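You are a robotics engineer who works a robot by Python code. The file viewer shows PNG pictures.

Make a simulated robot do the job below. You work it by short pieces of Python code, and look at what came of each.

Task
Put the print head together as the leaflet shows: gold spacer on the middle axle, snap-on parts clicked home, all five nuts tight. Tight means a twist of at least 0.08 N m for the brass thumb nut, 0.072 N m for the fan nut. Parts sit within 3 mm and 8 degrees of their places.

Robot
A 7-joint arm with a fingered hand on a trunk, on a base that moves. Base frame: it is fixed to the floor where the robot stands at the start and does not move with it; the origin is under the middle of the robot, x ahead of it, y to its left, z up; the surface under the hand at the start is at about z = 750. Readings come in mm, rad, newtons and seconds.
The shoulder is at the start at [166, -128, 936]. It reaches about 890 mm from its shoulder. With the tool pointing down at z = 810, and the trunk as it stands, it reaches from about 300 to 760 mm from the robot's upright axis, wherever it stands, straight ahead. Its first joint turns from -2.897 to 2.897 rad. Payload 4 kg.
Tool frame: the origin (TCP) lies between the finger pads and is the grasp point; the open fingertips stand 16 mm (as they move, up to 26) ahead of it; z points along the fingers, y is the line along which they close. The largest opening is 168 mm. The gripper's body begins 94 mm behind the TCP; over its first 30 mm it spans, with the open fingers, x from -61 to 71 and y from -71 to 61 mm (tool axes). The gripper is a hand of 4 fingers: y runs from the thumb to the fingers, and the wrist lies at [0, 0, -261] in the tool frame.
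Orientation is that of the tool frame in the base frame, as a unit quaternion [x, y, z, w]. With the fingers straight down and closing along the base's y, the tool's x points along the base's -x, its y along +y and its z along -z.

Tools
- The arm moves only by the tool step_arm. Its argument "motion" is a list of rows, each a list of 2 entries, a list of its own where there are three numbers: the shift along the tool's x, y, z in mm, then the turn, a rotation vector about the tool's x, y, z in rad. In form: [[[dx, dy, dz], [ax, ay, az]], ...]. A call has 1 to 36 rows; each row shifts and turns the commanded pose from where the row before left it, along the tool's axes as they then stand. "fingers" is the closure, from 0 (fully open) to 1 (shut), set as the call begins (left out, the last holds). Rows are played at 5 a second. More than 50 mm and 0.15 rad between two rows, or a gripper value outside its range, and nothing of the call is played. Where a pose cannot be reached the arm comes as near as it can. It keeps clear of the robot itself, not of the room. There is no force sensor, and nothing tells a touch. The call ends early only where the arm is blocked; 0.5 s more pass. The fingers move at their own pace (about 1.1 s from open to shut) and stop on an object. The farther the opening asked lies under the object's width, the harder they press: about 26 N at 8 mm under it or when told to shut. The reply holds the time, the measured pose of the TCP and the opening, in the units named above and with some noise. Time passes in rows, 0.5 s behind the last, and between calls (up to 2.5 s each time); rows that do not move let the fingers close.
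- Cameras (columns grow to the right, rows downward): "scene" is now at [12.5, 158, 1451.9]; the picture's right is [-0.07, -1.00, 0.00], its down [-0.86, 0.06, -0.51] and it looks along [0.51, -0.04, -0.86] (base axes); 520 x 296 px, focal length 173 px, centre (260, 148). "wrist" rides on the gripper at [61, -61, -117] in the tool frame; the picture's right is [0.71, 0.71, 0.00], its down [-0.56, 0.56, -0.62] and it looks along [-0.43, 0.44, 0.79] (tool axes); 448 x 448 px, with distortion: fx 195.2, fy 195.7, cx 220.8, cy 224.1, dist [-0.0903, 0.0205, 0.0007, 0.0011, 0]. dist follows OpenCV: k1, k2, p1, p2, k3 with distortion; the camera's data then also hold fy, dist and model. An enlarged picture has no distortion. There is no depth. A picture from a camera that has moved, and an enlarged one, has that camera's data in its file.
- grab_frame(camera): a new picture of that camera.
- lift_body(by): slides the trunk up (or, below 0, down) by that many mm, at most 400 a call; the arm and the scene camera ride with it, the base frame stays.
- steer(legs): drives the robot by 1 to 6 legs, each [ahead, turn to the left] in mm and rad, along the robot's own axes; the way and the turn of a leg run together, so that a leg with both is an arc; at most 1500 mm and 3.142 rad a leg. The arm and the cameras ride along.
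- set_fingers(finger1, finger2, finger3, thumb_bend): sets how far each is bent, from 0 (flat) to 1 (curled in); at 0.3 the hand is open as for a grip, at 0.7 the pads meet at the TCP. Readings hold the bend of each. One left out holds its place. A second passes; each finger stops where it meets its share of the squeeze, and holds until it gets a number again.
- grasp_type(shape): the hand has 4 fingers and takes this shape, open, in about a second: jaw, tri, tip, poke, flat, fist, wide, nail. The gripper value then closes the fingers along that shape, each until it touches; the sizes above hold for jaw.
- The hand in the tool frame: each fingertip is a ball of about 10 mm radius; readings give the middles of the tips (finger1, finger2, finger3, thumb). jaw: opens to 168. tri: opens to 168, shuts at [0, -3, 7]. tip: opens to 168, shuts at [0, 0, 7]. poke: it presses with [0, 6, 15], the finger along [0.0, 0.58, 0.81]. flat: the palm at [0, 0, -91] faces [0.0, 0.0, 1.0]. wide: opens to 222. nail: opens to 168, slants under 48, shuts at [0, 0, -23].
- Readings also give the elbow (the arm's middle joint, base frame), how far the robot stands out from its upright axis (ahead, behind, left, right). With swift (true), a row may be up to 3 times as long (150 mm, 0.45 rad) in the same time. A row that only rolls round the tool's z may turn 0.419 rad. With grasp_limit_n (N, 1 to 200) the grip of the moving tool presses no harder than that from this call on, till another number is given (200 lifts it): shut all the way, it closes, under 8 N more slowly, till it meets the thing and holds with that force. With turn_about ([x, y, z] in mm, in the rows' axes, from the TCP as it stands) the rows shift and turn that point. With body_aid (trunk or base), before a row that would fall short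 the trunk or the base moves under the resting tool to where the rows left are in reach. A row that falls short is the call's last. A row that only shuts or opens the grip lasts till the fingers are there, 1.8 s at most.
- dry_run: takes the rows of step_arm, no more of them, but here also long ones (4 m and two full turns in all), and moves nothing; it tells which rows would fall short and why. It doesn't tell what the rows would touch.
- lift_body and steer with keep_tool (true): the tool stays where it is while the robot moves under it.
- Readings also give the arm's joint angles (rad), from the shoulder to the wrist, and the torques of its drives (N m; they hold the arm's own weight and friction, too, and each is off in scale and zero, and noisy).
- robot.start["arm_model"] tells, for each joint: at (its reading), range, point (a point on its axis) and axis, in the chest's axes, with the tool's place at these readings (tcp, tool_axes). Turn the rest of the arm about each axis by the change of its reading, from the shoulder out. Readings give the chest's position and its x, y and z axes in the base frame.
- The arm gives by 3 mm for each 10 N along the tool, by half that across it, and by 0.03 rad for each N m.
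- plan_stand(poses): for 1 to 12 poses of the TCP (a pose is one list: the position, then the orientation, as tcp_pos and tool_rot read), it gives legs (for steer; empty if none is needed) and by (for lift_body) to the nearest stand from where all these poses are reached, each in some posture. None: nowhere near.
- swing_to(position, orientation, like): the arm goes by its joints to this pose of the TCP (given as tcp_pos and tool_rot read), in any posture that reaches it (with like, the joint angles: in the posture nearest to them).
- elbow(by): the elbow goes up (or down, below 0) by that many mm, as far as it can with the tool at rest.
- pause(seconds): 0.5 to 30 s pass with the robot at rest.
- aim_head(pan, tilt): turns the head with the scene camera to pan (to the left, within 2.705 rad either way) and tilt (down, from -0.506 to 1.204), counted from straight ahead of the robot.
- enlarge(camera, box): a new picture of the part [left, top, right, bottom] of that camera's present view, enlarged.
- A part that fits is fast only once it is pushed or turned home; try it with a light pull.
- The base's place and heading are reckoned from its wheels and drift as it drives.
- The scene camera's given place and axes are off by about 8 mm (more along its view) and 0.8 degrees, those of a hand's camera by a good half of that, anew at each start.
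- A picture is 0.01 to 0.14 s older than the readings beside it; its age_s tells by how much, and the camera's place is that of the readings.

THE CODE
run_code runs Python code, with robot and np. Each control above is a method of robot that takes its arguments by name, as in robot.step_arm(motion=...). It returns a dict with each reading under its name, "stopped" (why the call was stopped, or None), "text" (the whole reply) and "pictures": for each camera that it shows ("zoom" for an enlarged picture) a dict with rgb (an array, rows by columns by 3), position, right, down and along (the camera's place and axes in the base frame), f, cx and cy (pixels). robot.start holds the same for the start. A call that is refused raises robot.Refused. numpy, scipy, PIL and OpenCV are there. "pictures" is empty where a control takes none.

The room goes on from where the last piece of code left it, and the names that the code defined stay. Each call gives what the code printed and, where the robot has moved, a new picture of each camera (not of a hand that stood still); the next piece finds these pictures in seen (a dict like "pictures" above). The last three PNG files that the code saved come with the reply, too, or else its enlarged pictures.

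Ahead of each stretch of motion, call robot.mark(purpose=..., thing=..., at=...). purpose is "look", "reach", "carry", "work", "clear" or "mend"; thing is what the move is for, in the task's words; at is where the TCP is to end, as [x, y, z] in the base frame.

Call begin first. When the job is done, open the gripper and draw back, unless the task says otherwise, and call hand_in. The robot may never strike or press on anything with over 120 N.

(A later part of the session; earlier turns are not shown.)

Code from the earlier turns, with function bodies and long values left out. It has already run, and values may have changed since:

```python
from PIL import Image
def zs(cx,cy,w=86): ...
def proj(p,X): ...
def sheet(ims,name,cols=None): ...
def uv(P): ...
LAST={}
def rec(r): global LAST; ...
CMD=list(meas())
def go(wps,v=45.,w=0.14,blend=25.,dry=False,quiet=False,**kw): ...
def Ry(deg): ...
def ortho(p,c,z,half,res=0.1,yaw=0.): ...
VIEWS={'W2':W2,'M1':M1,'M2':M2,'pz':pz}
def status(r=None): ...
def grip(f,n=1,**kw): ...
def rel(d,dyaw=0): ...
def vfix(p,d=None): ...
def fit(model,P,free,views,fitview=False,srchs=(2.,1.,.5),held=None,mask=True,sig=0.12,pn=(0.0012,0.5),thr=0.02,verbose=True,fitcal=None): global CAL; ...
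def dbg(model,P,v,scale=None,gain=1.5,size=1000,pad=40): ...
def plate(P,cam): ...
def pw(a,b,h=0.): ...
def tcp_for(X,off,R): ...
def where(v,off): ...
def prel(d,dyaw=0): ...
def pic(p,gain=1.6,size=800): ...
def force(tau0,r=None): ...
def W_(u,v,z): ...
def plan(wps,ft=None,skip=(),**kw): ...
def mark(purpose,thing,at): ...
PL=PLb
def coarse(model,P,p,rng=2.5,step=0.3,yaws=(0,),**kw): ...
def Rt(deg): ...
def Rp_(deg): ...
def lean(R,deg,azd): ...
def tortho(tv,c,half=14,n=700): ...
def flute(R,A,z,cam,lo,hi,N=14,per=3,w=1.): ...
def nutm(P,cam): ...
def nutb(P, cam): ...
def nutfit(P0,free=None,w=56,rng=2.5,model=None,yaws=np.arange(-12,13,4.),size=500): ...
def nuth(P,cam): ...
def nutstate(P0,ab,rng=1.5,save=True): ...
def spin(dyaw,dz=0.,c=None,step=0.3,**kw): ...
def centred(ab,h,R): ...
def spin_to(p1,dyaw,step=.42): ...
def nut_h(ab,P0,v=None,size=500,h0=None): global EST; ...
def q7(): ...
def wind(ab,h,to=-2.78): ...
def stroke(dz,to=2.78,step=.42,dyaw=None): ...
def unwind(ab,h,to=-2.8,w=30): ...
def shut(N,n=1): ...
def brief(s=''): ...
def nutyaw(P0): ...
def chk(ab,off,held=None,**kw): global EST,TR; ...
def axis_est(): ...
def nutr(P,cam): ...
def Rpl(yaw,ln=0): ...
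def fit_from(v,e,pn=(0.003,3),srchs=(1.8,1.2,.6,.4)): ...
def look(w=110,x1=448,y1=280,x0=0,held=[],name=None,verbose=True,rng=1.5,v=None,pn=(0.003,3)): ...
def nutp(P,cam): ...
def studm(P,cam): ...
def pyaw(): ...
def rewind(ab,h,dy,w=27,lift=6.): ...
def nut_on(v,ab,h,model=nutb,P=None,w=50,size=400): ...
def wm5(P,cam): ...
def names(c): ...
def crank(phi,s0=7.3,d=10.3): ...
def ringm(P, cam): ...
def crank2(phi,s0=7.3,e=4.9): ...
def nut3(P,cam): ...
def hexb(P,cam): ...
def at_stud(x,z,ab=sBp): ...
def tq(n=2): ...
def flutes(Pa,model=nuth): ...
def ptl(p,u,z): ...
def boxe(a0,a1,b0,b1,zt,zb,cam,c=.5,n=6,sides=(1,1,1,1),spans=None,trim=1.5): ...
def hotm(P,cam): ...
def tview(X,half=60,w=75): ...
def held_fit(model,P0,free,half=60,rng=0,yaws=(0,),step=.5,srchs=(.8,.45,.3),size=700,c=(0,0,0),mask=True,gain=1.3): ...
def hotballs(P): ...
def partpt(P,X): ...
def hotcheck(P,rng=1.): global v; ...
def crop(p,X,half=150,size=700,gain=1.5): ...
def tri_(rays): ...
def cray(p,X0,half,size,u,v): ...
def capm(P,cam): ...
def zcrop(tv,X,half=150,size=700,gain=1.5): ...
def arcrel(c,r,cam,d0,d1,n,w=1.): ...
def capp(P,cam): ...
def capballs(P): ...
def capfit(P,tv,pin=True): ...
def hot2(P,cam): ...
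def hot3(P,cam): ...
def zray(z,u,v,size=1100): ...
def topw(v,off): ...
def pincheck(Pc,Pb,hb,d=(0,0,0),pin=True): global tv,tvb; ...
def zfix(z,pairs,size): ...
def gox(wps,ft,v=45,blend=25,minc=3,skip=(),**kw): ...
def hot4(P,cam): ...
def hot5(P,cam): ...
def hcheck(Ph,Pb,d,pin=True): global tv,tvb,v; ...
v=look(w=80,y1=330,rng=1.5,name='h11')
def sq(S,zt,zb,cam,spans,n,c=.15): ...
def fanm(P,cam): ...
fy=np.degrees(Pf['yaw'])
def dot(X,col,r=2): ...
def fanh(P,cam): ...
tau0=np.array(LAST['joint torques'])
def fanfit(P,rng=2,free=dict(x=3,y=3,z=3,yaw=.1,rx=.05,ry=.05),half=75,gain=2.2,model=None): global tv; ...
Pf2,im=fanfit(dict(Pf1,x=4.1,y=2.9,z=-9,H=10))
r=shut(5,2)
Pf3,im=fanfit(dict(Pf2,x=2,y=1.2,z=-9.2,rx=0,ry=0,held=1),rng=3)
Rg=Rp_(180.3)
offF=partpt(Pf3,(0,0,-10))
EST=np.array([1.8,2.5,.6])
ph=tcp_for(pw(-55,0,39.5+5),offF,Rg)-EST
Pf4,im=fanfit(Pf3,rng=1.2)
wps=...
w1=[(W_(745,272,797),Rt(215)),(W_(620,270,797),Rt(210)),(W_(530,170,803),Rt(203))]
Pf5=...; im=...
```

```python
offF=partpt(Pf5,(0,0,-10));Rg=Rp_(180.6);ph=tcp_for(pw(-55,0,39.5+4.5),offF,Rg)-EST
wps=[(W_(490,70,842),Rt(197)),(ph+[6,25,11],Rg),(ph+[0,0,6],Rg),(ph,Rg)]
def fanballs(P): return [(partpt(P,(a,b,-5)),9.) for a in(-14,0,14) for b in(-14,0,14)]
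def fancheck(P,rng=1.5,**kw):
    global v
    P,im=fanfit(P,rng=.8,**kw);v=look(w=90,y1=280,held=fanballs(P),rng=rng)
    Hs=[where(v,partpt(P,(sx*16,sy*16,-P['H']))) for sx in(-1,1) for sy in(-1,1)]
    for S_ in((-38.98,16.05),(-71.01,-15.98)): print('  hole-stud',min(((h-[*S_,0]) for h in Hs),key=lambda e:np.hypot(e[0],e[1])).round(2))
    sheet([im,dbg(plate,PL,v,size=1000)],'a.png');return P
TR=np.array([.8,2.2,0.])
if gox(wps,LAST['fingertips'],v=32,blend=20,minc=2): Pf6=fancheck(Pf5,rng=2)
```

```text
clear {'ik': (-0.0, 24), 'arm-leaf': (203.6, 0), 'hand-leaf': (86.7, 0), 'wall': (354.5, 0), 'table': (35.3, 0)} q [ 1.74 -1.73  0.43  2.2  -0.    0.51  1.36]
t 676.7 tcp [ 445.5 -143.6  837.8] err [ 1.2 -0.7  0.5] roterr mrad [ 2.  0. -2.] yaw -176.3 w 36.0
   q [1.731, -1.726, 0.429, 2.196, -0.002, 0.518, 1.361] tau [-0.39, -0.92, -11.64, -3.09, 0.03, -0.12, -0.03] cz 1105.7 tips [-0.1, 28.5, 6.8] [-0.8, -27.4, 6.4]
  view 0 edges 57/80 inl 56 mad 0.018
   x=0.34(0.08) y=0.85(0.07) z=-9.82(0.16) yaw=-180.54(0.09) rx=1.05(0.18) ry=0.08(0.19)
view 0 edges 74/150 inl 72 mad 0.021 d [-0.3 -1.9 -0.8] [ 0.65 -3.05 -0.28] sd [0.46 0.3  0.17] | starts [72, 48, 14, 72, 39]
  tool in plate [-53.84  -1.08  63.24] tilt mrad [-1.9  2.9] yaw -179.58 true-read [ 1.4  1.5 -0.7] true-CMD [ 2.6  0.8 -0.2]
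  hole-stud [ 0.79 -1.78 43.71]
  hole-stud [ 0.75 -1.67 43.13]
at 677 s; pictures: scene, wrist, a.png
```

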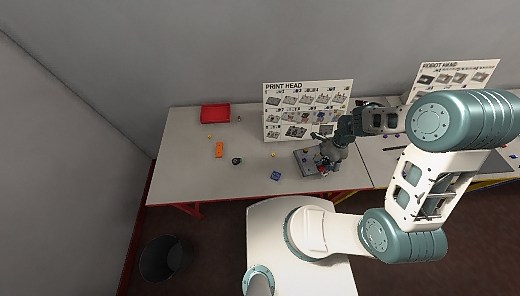

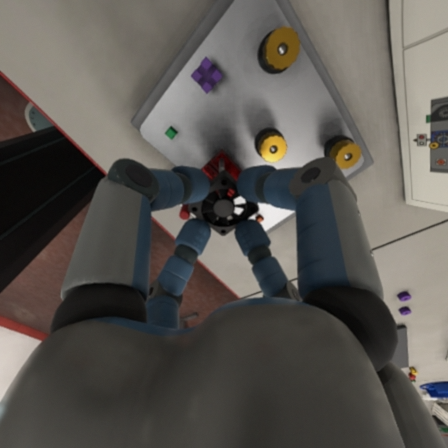

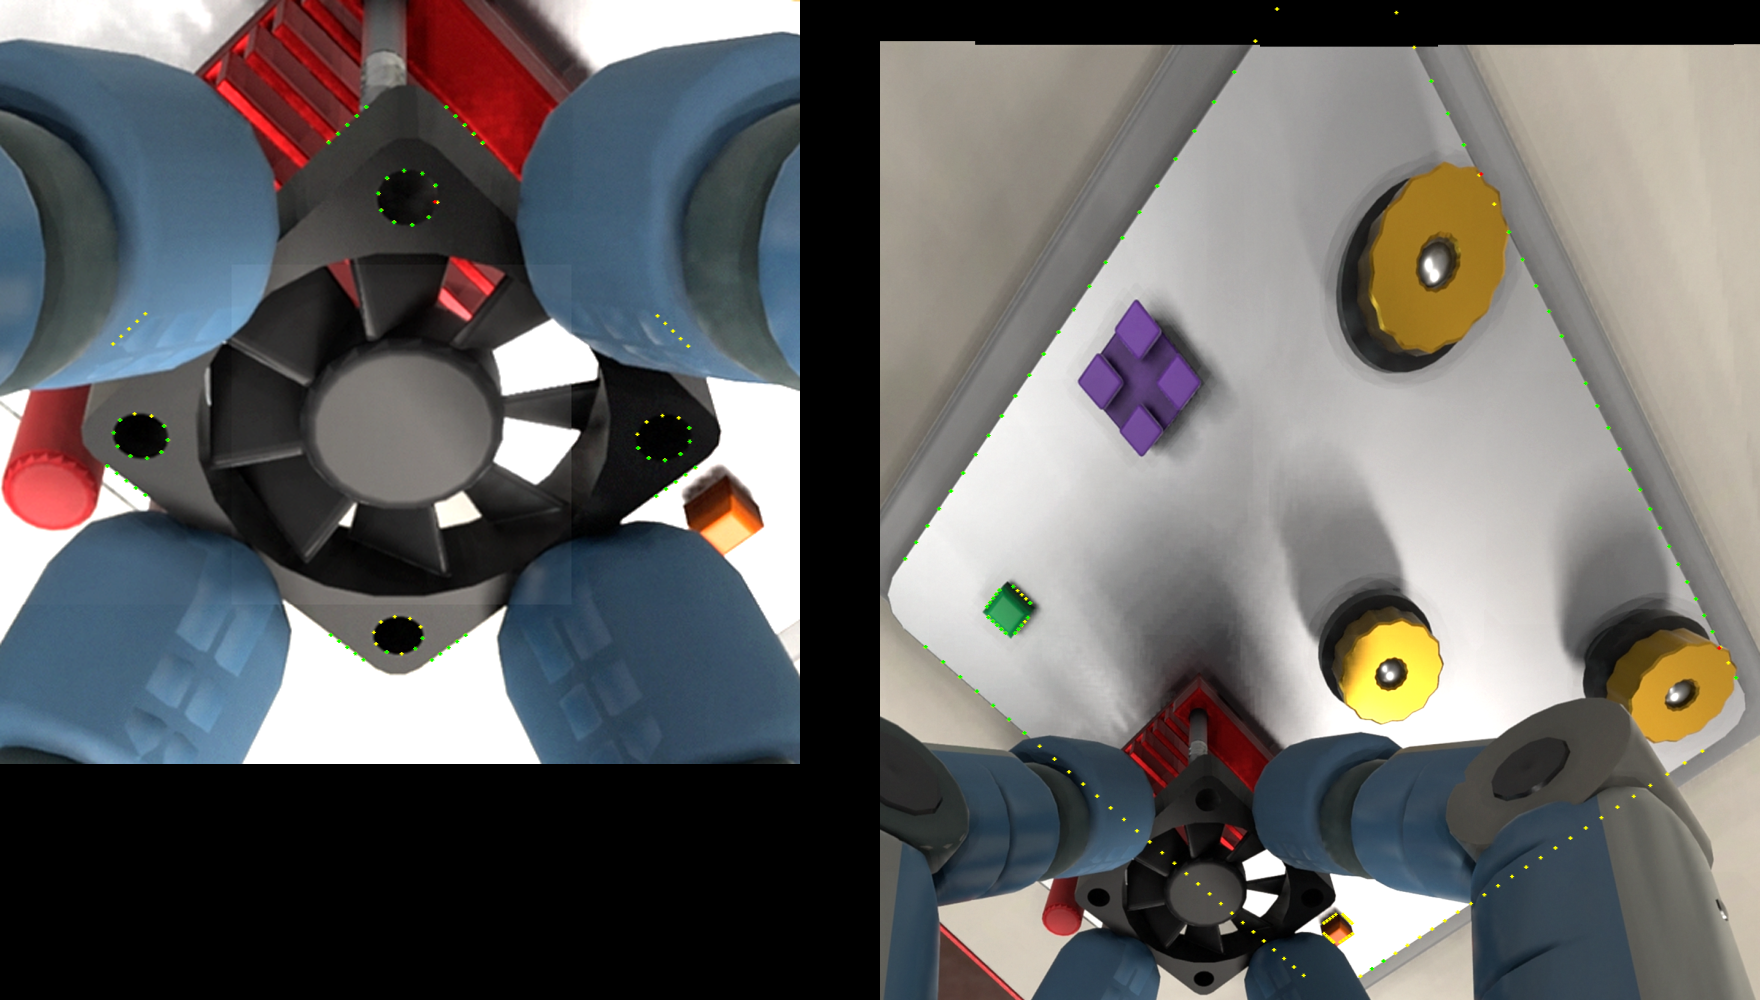

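```python
TR=np.array([1.2,1.6,-.4])
go([prel((-1.0,1.68,-1.4))],v=3);Pf7=fancheck(Pf6)
```

```text
t 677.9 tcp [ 446.1 -143.2  836.3] err [ 2.8 -1.9  0.4] roterr mrad [ 0.  0. -2.] yaw -176.3 w 36.0
   q [1.73, -1.73, 0.433, 2.196, 0.0, 0.513, 1.365] tau [0.33, -0.25, -11.48, -3.39, -0.13, -0.1, -0.05] cz 1105.7 tips [-0.1, 28.5, 6.8] [-0.8, -27.4, 6.4]
  view 0 edges 59/80 inl 58 mad 0.021
   x=0.42(0.07) y=0.92(0.07) z=-10.01(0.16) yaw=-180.53(0.10) rx=1.27(0.19) ry=0.23(0.19)
view 0 edges 77/150 inl 74 mad 0.021 d [-0.  -1.3 -0.8] [-0.33 -2.66 -1.92] sd [0.45 0.3  0.17] | starts [74, 74, 47, 47, 34]
  tool in plate [-53.45   0.25  62.14] tilt mrad [-1.4  1.8] yaw -179.56 true-read [ 1.1  2.4 -0.3] true-CMD [4.  0.5 0.1]
  hole-stud [ 1.08 -0.49 42.42]
  hole-stud [ 1.06 -0.4  41.83]
at 678 s; pictures: scene, wrist, a.png
```

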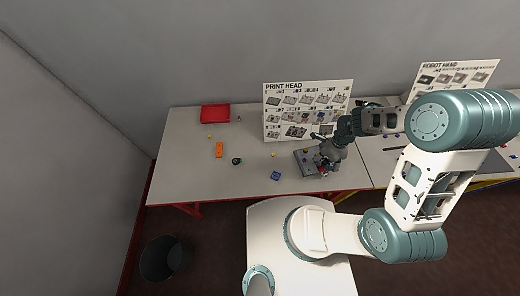

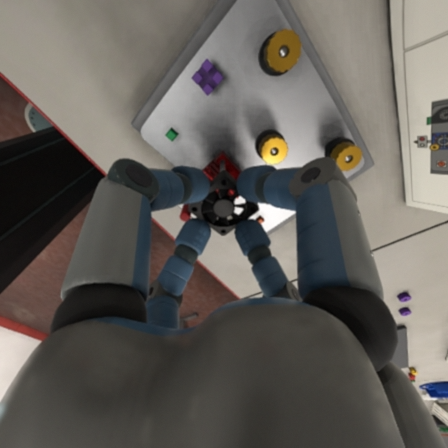

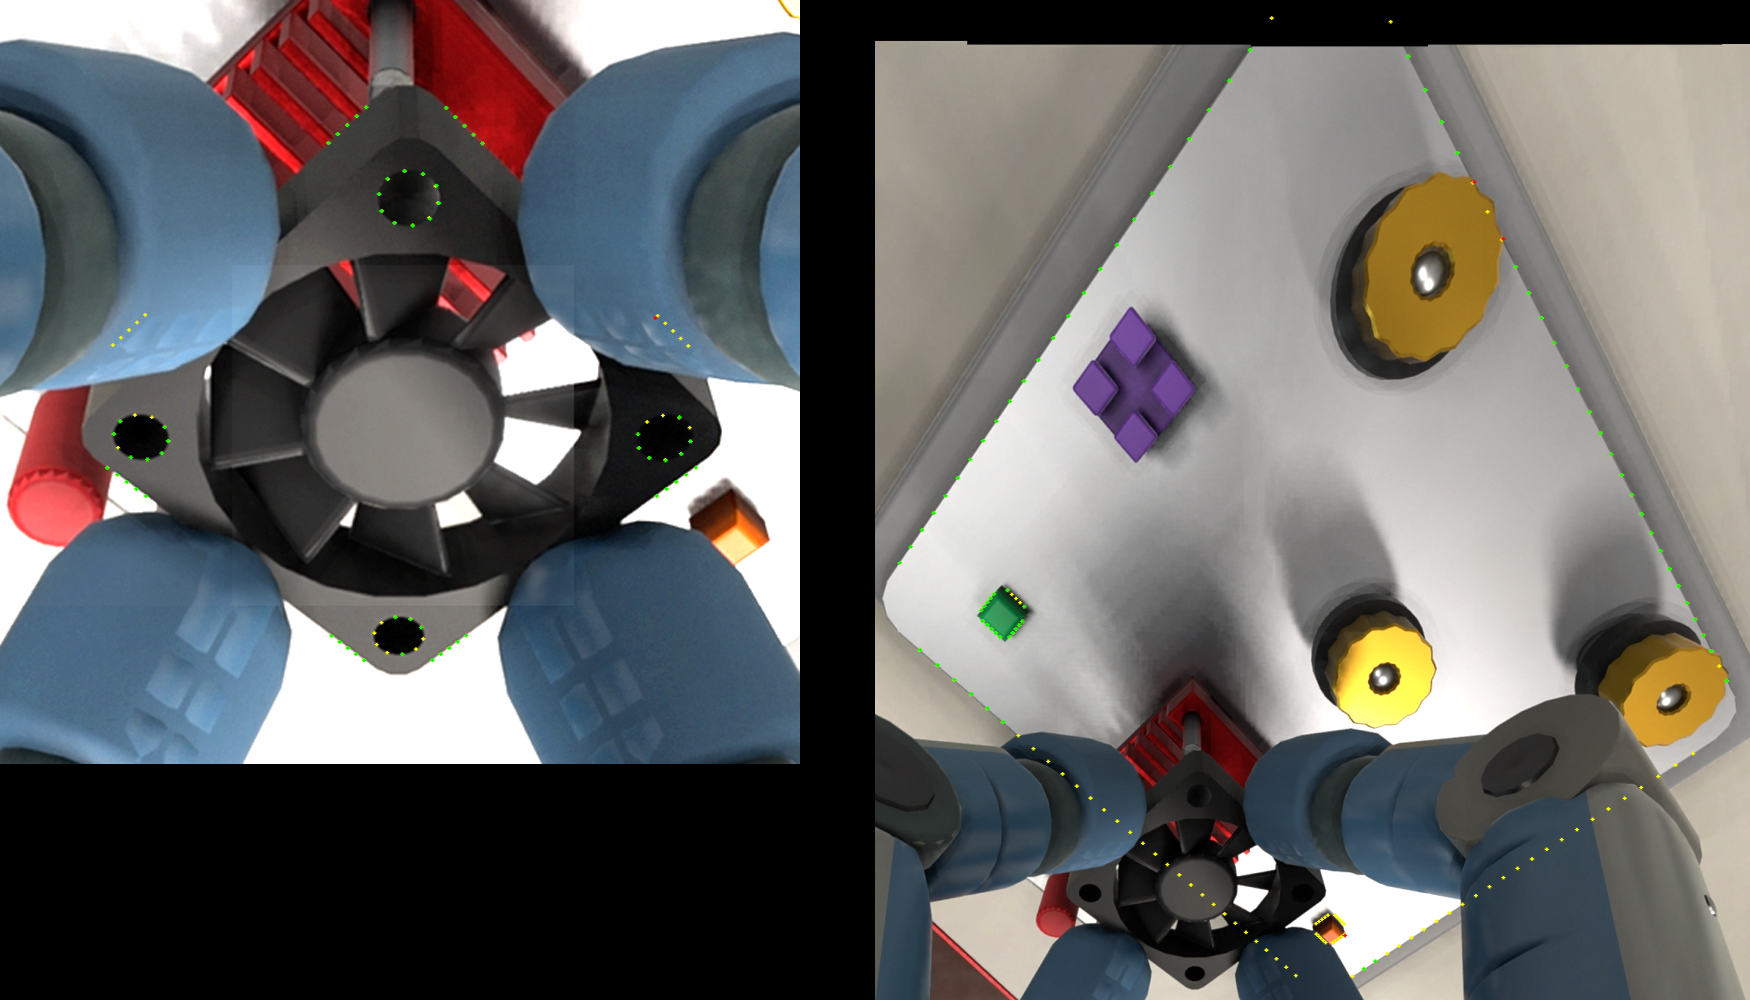

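```python
tau0=np.array(LAST['joint torques'])
go([prel((-.4,.2,-.8)),prel((-.4,.2,-7.6))],v=.8,blend=0);print(force(tau0));Pf8=fancheck(Pf7)
```

```text
t 680.8 tcp [ 445.2 -142.7  828.4] err [ 2.4 -1.6  0.1] roterr mrad [ 0.  0. -2.] yaw -176.3 w 34.6
   q [1.726, -1.73, 0.454, 2.201, 0.0, 0.487, 1.368] tau [0.31, -0.43, -11.9, -3.27, -0.12, -0.08, -0.04] cz 1105.7 tips [-0.1, 28.5, 6.8] [-0.8, -27.4, 6.4]
[-0.17   0.036  0.95 ]
  view 0 edges 60/80 inl 58 mad 0.022
   x=0.33(0.07) y=0.87(0.08) z=-10.30(0.17) yaw=-180.60(0.09) rx=0.62(0.20) ry=0.76(0.21)
view 0 edges 73/150 inl 71 mad 0.022 d [-0.2 -1.6 -0.8] [-0.3  -2.19 -1.28] sd [0.42 0.28 0.16] | starts [70, 70, 70, 71, 30]
  tool in plate [-54.48   1.28  54.52] tilt mrad [-0.6  1.9] yaw -179.55 true-read [1.  2.9 0. ] true-CMD [3.3 1.3 0.1]
  hole-stud [ 0.08  0.46 34.21]
  hole-stud [ 0.02  0.58 34.24]
at 681 s; pictures: scene, wrist, a.png
```

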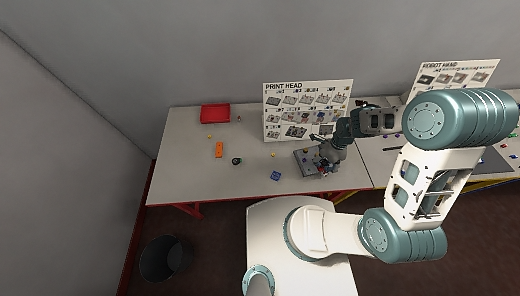

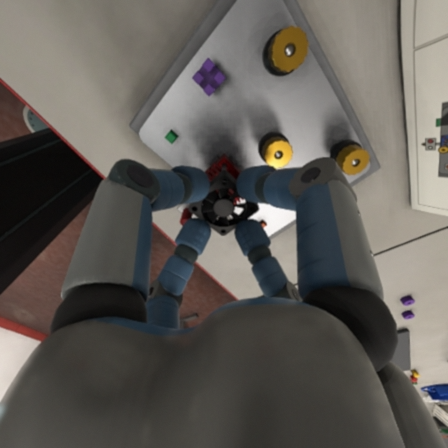

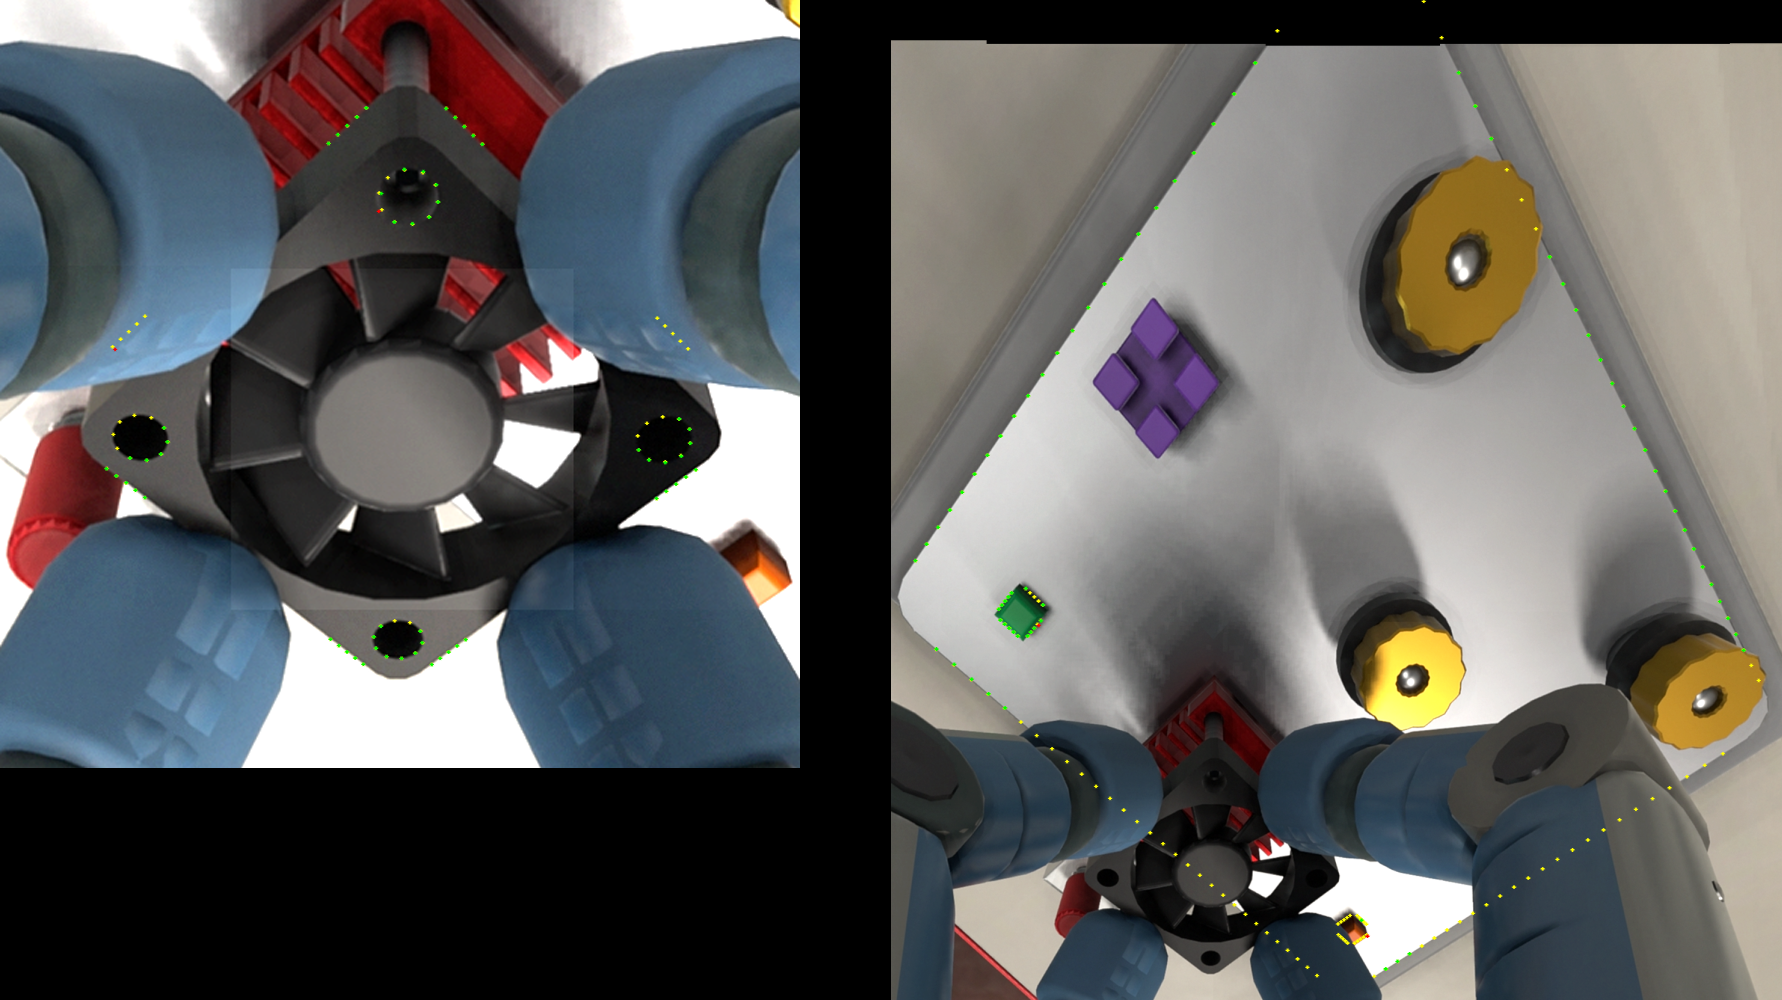

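```python
r=rec(robot.set_fingers(finger1=.3,finger3=.3));status(r);print(r['fingertips'],r['bend'])
Pf9,im=fanfit(Pf8,rng=1.2);im.save('a.png')
```

```text
t 681.8 tcp [ 445.2 -142.7  828.5] err [ 2.4 -1.6  0.2] roterr mrad [ 0.  0. -2.] yaw -176.3 w 29.9
   q [1.726, -1.73, 0.454, 2.201, 0.0, 0.487, 1.368] tau [-0.05, -0.6, -11.42, -3.12, -0.08, -0.05, -0.03] cz 1105.7 tips [-0.1, 28.5, 6.8] [-0.8, -27.4, 6.4]
[[36.3, 0.2, 7.7], [-0.1, 28.5, 6.8], [-34.8, -0.2, 9.1], [-0.8, -27.4, 6.4]] [0.57, 0.61, 0.58, 0.62]
  view 0 edges 60/80 inl 58 mad 0.023
   x=0.54(0.07) y=0.90(0.07) z=-10.46(0.15) yaw=-180.59(0.09) rx=0.76(0.20) ry=0.22(0.20)
at 682 s; pictures: scene, wrist, a.png
```

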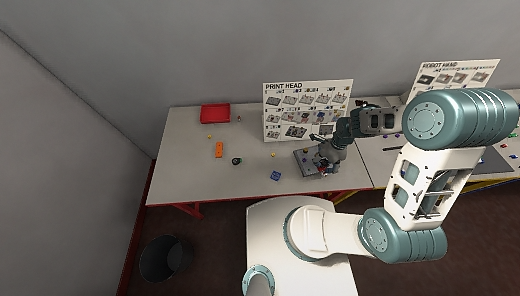

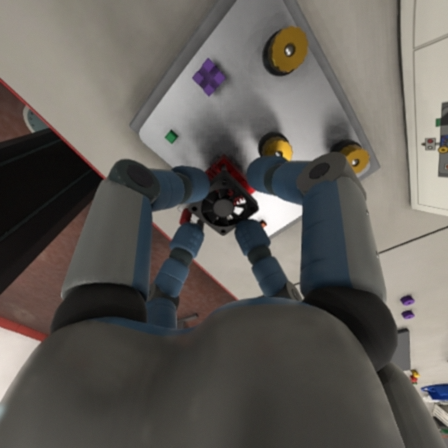

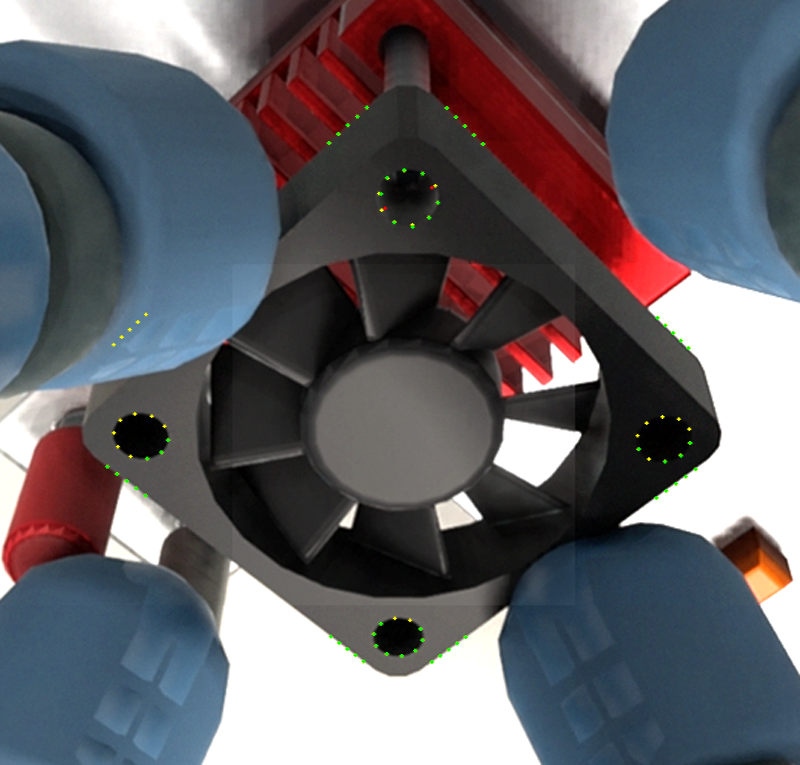

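```python
print(r['text'])
r=rec(robot.set_fingers(finger1=.3,finger3=.3));status(r);print(r['fingertips'],r['bend'])
```

```text
time_s: 681.8
tcp_pos: [445.2, -142.7, 828.5]
tool_rot: [0.999, 0.032, 0.0, 0.0]
grip_width: 29.9
shape: fingers
bend: [0.57, 0.61, 0.58, 0.62]
fingertips: [[36.3, 0.2, 7.7], [-0.1, 28.5, 6.8], [-34.8, -0.2, 9.1], [-0.8, -27.4, 6.4]]
joint angles: [1.726, -1.73, 0.454, 2.201, 0.0, 0.487, 1.368]
joint torques: [-0.05, -0.6, -11.42, -3.12, -0.08, -0.05, -0.03]
elbow: [283.6, -119.4, 1324.1]
trunk travel left (down, up): [-590.0, 0.0]
robot x, y, heading: [124.4, 65.8, -0.14]
stands out: [427.0, 255.0, 267.0, 267.0]
chest position: [124.5, 68.5, 1105.7]
chest axes: [[0.99, -0.1407, 0.0], [0.1407, 0.99, 0.0], [0.0, 0.0, 1.0]]
head pan, tilt: [-0.07, 1.037]
t 683.0 tcp [ 445.2 -142.7  828.6] err [ 2.4 -1.6  0.3] roterr mrad [-0.  2. -2.] yaw -176.3 w 37.7
   q [1.726, -1.73, 0.454, 2.201, 0.0, 0.489, 1.368] tau [0.11, -0.46, -11.4, -3.05, -0.06, -0.06, -0.07] cz 1105.7 tips [-0.1, 28.5, 6.8] [-0.8, -27.4, 6.4]
[[45.4, 0.1, 9.6], [-0.1, 28.5, 6.8], [-43.7, 0.3, 11.5], [-0.8, -27.4, 6.4]] [0.52, 0.61, 0.53, 0.62]
at 683 s; pictures: scene, wrist
```

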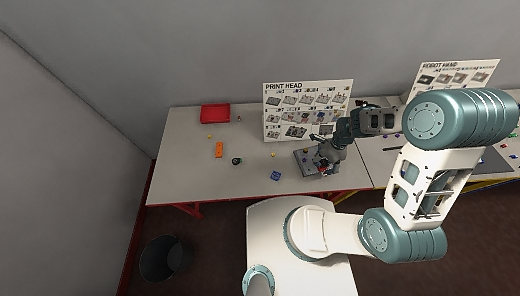

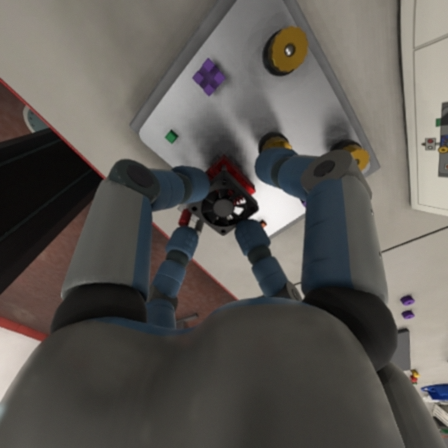

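```python
Pf10,im=fanfit(Pf9,rng=1.2);s=proj(seen['scene'],pw(-85,0,30));z=zs(s[0],s[1]+1.3,22)
tv=tview(np.array([35,0,-20.]),60)
sheet([crop(tv,(32,0,-18),260,800,1.6),pic(z,1.6,1000)],'a.png');print(force(tau0))
```

```text
view 0 edges 65/80 inl 63 mad 0.024
   x=0.55(0.06) y=0.89(0.07) z=-10.45(0.15) yaw=-180.54(0.10) rx=0.68(0.19) ry=0.11(0.20)
[-0.211 -0.095 -0.527]
at 683 s; pictures: a.png
```

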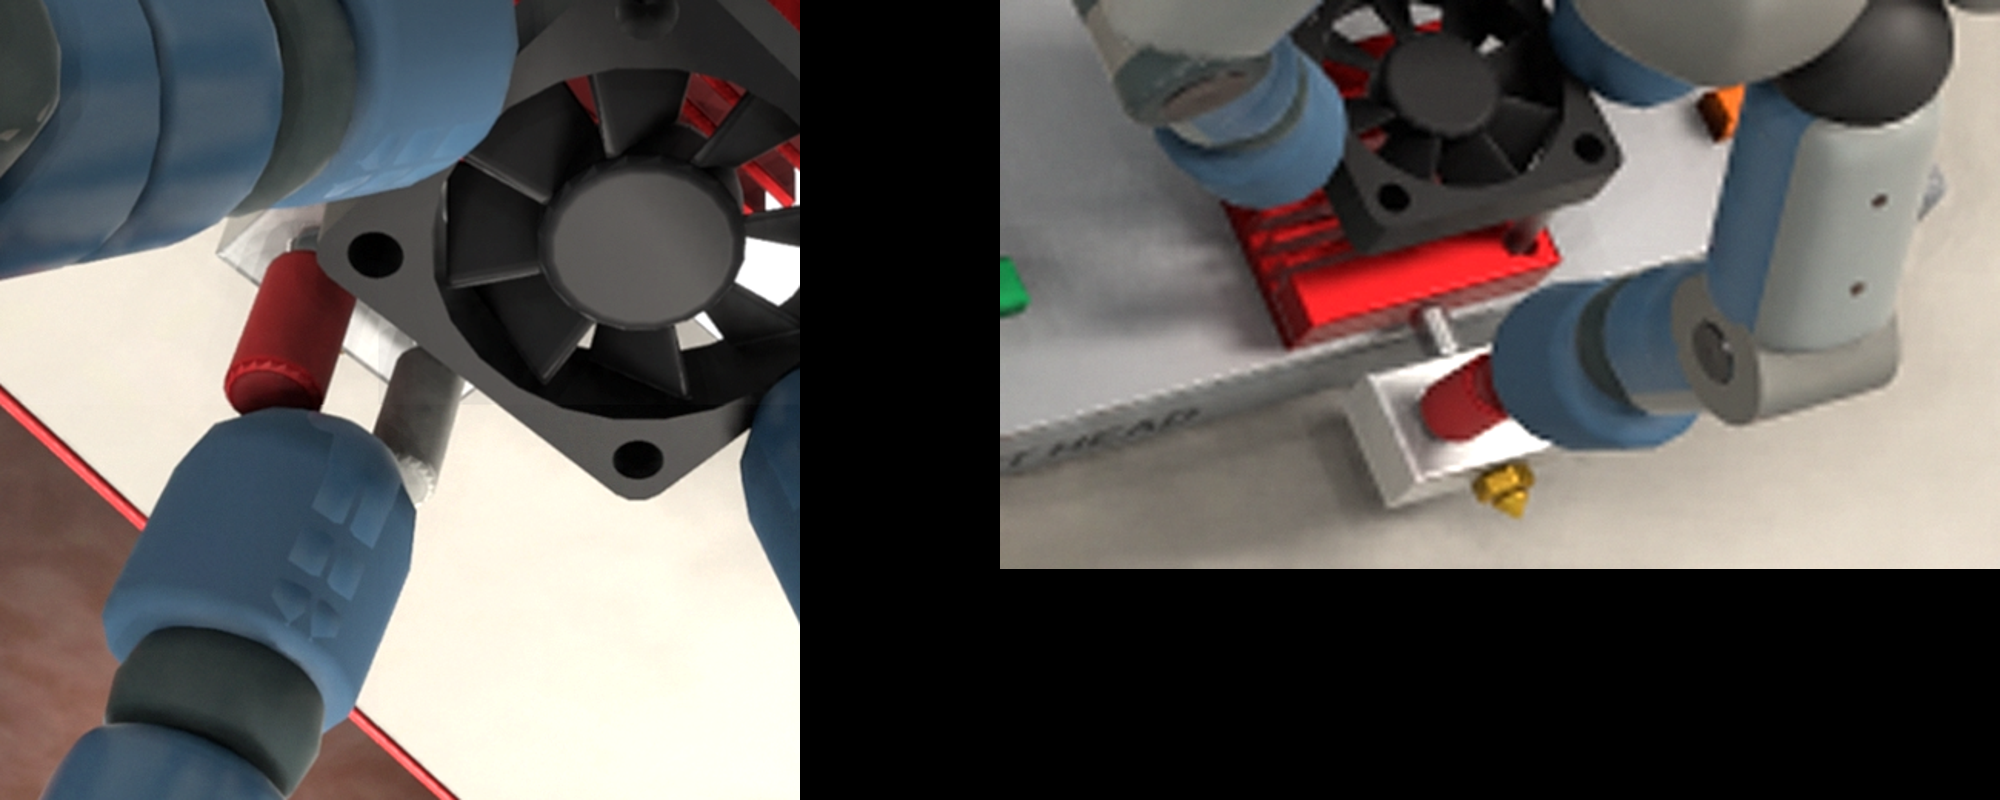

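```python
r=rec(robot.pause(seconds=2.0));print(r['fingertips'],r['bend'],force(tau0))
```

```text
[[53.3, -0.2, 11.4], [-0.1, 28.5, 6.8], [-53.7, -0.3, 10.3], [-0.8, -27.4, 6.4]] [0.48, 0.61, 0.49, 0.62] [-0.147 -0.001 -0.221]
at 685 s; pictures: scene, wrist
```

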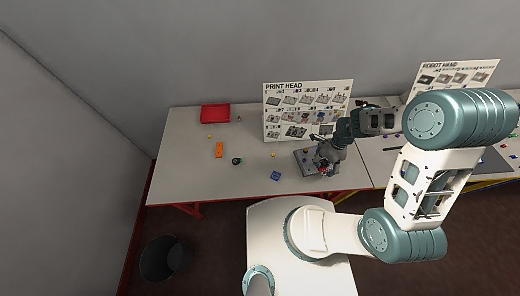

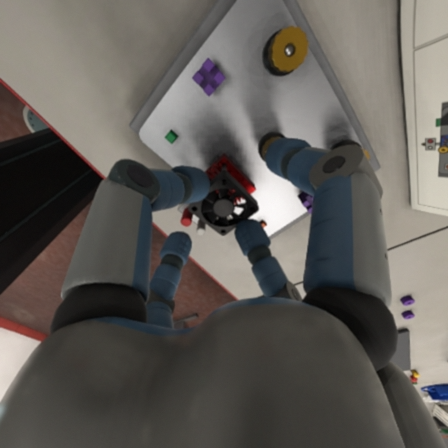

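```python
r=go([rel((0,0,1.5))],v=2,grasp_limit_n=9);print(r['fingertips'],r['bend'],force(tau0))
if abs(r['fingertips'][0][0])<80:
    r=rec(robot.set_fingers(finger1=.3,finger3=.3));print(r['fingertips'],r['bend'],force(tau0))
Pf10,im=fanfit(Pf10,rng=1.2);im.save('a.png')
```

```text
t 685.8 tcp [ 445.4 -142.3  830.5] err [ 2.6 -1.2  0.7] roterr mrad [ 0.  0. -2.] yaw -176.3 w 56.1
   q [1.726, -1.73, 0.447, 2.203, 0.0, 0.492, 1.368] tau [0.24, -0.49, -11.29, -3.06, -0.08, -0.1, -0.07] cz 1105.7 tips [-0.1, 28.5, 6.8] [-0.8, -27.4, 6.4]
[[65.1, -0.4, 11.0], [-0.1, 28.5, 6.8], [-64.3, 0.1, 11.1], [-0.8, -27.4, 6.4]] [0.43, 0.61, 0.44, 0.62] [-0.069 -0.076 -0.962]
[[78.5, -0.3, 8.9], [-0.1, 28.5, 6.8], [-78.0, -0.2, 10.4], [-0.8, -27.4, 6.4]] [0.37, 0.61, 0.37, 0.62] [-0.01   0.008  0.171]
  view 0 edges 68/80 inl 64 mad 0.028
   x=0.56(0.06) y=0.91(0.07) z=-10.50(0.15) yaw=-180.60(0.09) rx=0.69(0.19) ry=0.23(0.19)
at 687 s; pictures: scene, wrist, a.png
```

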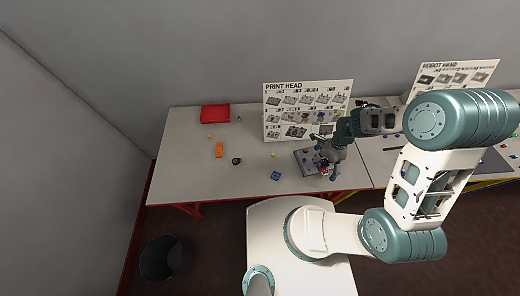

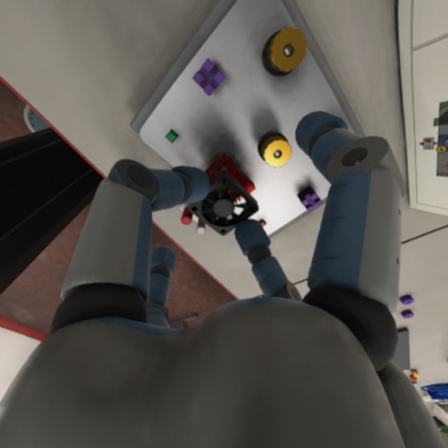

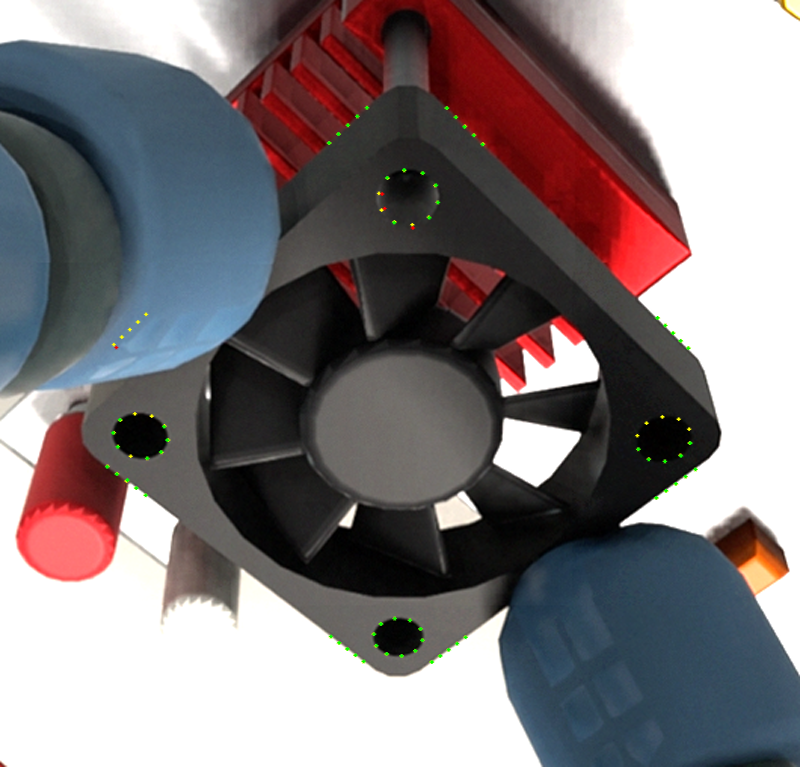

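```python
tau0=np.array(LAST['joint torques'])
r=go([prel((0,-.35,-2)),prel((0,-.35,-23.4))],v=2.6,blend=0);print(r['fingertips'],force(tau0));Pf11=fancheck(Pf10)
```

```text
t 689.3 tcp [ 445.4 -141.   806.1] err [ 2.5  0.4 -0.3] roterr mrad [-0.  2. -2.] yaw -176.3 w 68.4
   q [1.716, -1.719, 0.522, 2.203, 0.0, 0.417, 1.368] tau [0.09, -0.19, -11.98, -3.23, -0.17, 0.01, -0.05] cz 1105.7 tips [-0.1, 28.5, 6.8] [-0.8, -27.4, 6.4]
[[78.9, -0.3, 8.6], [-0.1, 28.5, 6.8], [-79.4, -0.3, 8.9], [-0.8, -27.4, 6.4]] [-0.436  0.216  1.453]
  view 0 edges 71/80 inl 70 mad 0.021
   x=0.51(0.06) y=0.81(0.07) z=-10.51(0.14) yaw=-180.56(0.09) rx=0.68(0.19) ry=0.22(0.19)
view 0 edges 65/150 inl 62 mad 0.016 d [-0.2 -1.  -0.8] [-0.3  -1.84 -1.8 ] sd [0.39 0.25 0.15] | starts [62, 62, 57, 38, 31]
  tool in plate [-54.53   1.45  32.98] tilt mrad [-3.   1.1] yaw -179.54 true-read [0.7 1.3 0.8] true-CMD [3.2 1.8 0.5]
  hole-stud [-0.12  0.69 12.57]
  hole-stud [-0.15  0.78 12.38]
at 689 s; pictures: scene, wrist, a.png
```

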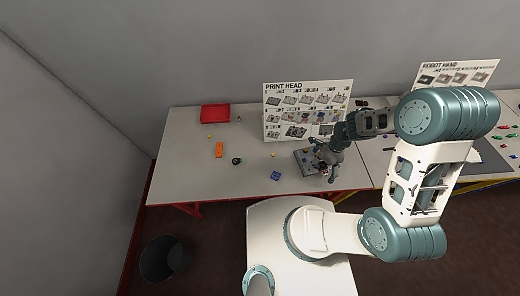

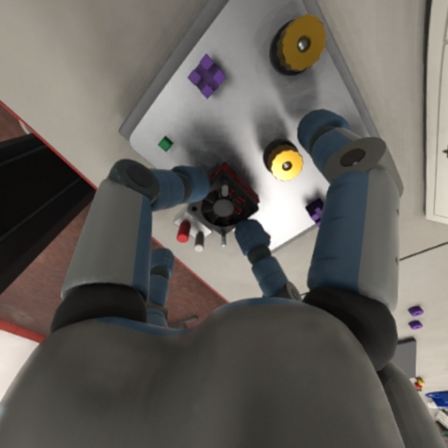

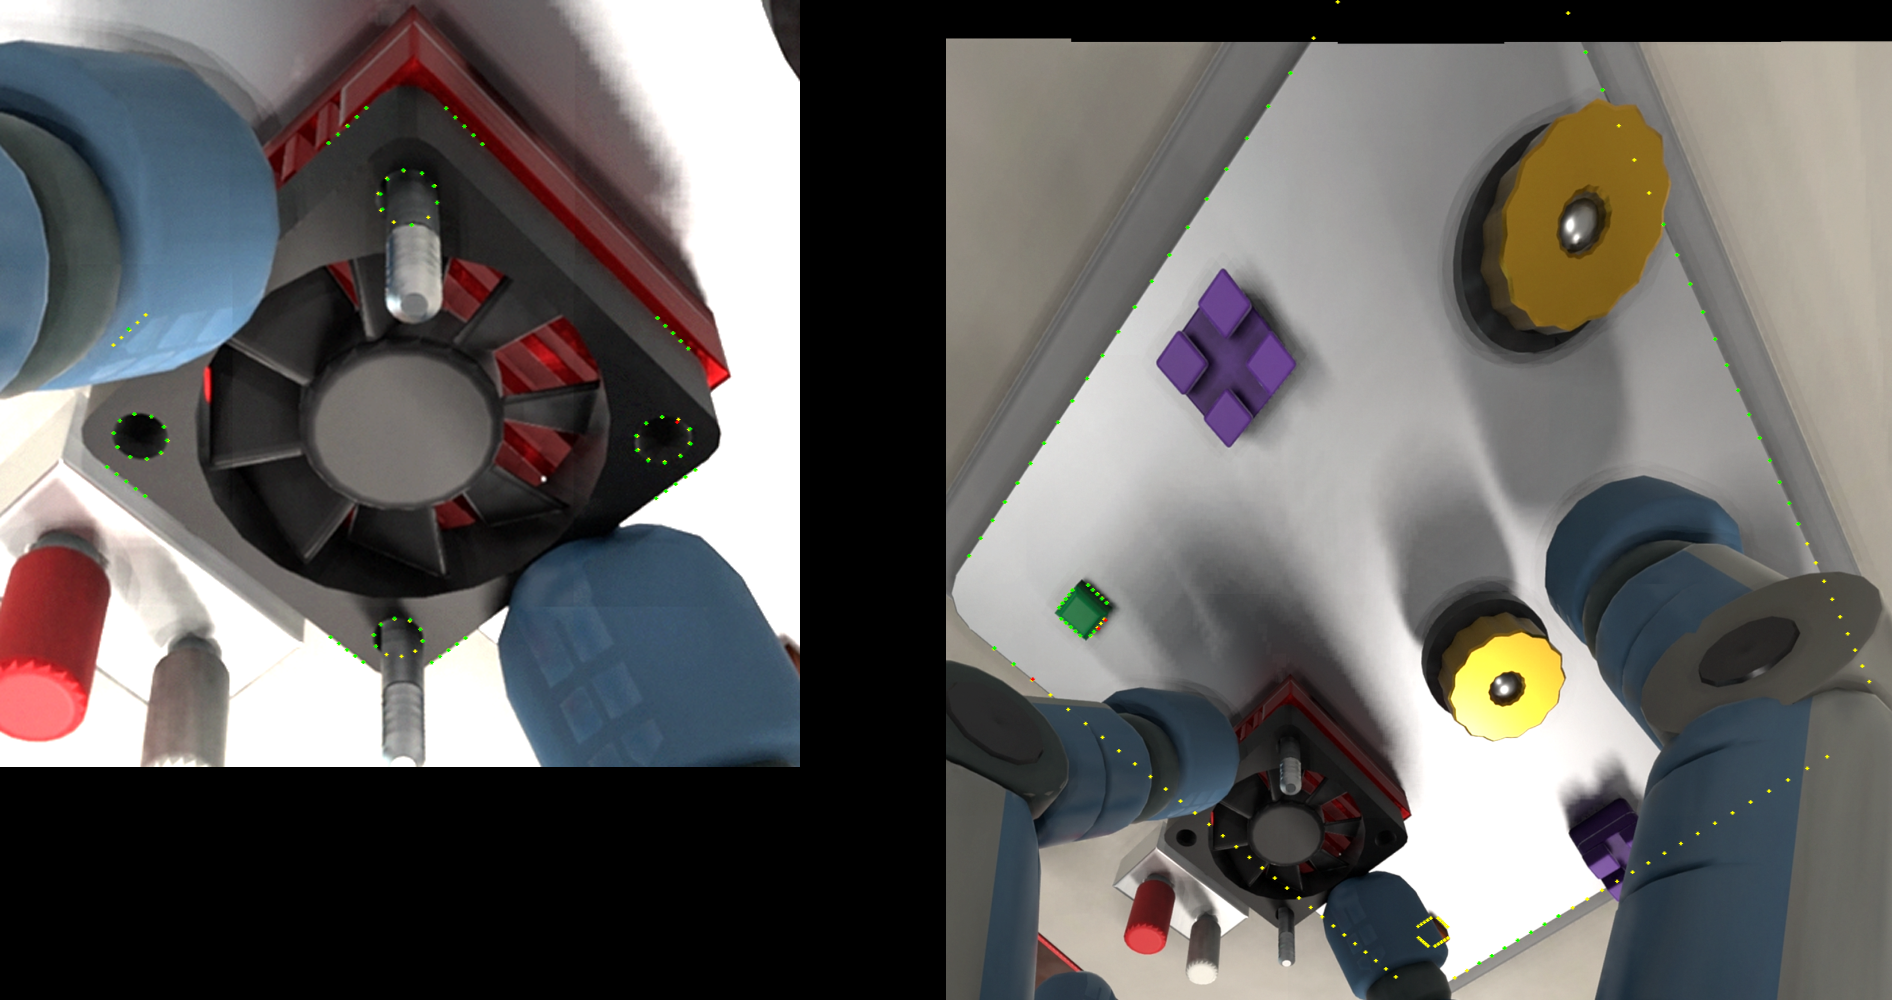

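```python
mark('clear','fan',CMD[0]+[0,0,40])
r=grip(.15,1,grasp_limit_n=200);print(r['fingertips'])
p=VIEWS['g1'];o=ortho(vfix(p),(453,83),757.5,35,res=.1)
Pg=dict(x=453,y=83,z=757.5,yaw=0,rx=0,ry=0,S=20.7,H=8,d=16,r=2.34)
Pg=coarse(fanh,Pg,vfix(p),rng=3,step=.75,yaws=np.arange(-45,45,2));Pg=fit(fanh,Pg,dict(x=3,y=3,yaw=.1),[p],srchs=(1.2,.6),mask=False)
Pg=fit(fanm,Pg,dict(x=3,y=3,yaw=.1,S=1,H=2,d=.5,r=.3),[p],srchs=(.8,.4),mask=False)
sheet([Image.fromarray(np.clip(o*1.6,0,255).astype(np.uint8)),dbg(fanm,Pg,p,size=800,gain=1.6)],'a.png');print(uv(np.array([Pg['x'],Pg['y'],0])))
```

```text
t 690.6 tcp [ 445.5 -141.3  806.3] err [ 2.6  0.1 -0.1] roterr mrad [ 0.  0. -2.] yaw -176.3 w 151.5
   q [1.716, -1.719, 0.522, 2.203, 0.0, 0.419, 1.368] tau [0.05, -0.49, -11.63, -2.74, -0.11, -0.12, -0.07] cz 1105.7 tips [0.3, 80.8, 7.4] [-0.1, -80.1, 7.2]
[[93.7, 0.4, 7.9], [0.3, 80.8, 7.4], [-93.1, 0.5, 6.5], [-0.1, -80.1, 7.2]]
  view 0 edges 28/48 inl 19 mad 0.077
   x=452.22(0.05) y=80.88(0.04) yaw=-32.69(0.11)
  view 0 edges 34/80 inl 25 mad 0.055
   x=451.97(0.06) y=80.79(0.04) yaw=-32.66(0.12) S=20.57(0.07) H=7.86(0.55) d=15.82(0.04) r=2.32(0.03)
[436.445 142.616   0.   ]
at 691 s; pictures: scene, wrist, a.png
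```

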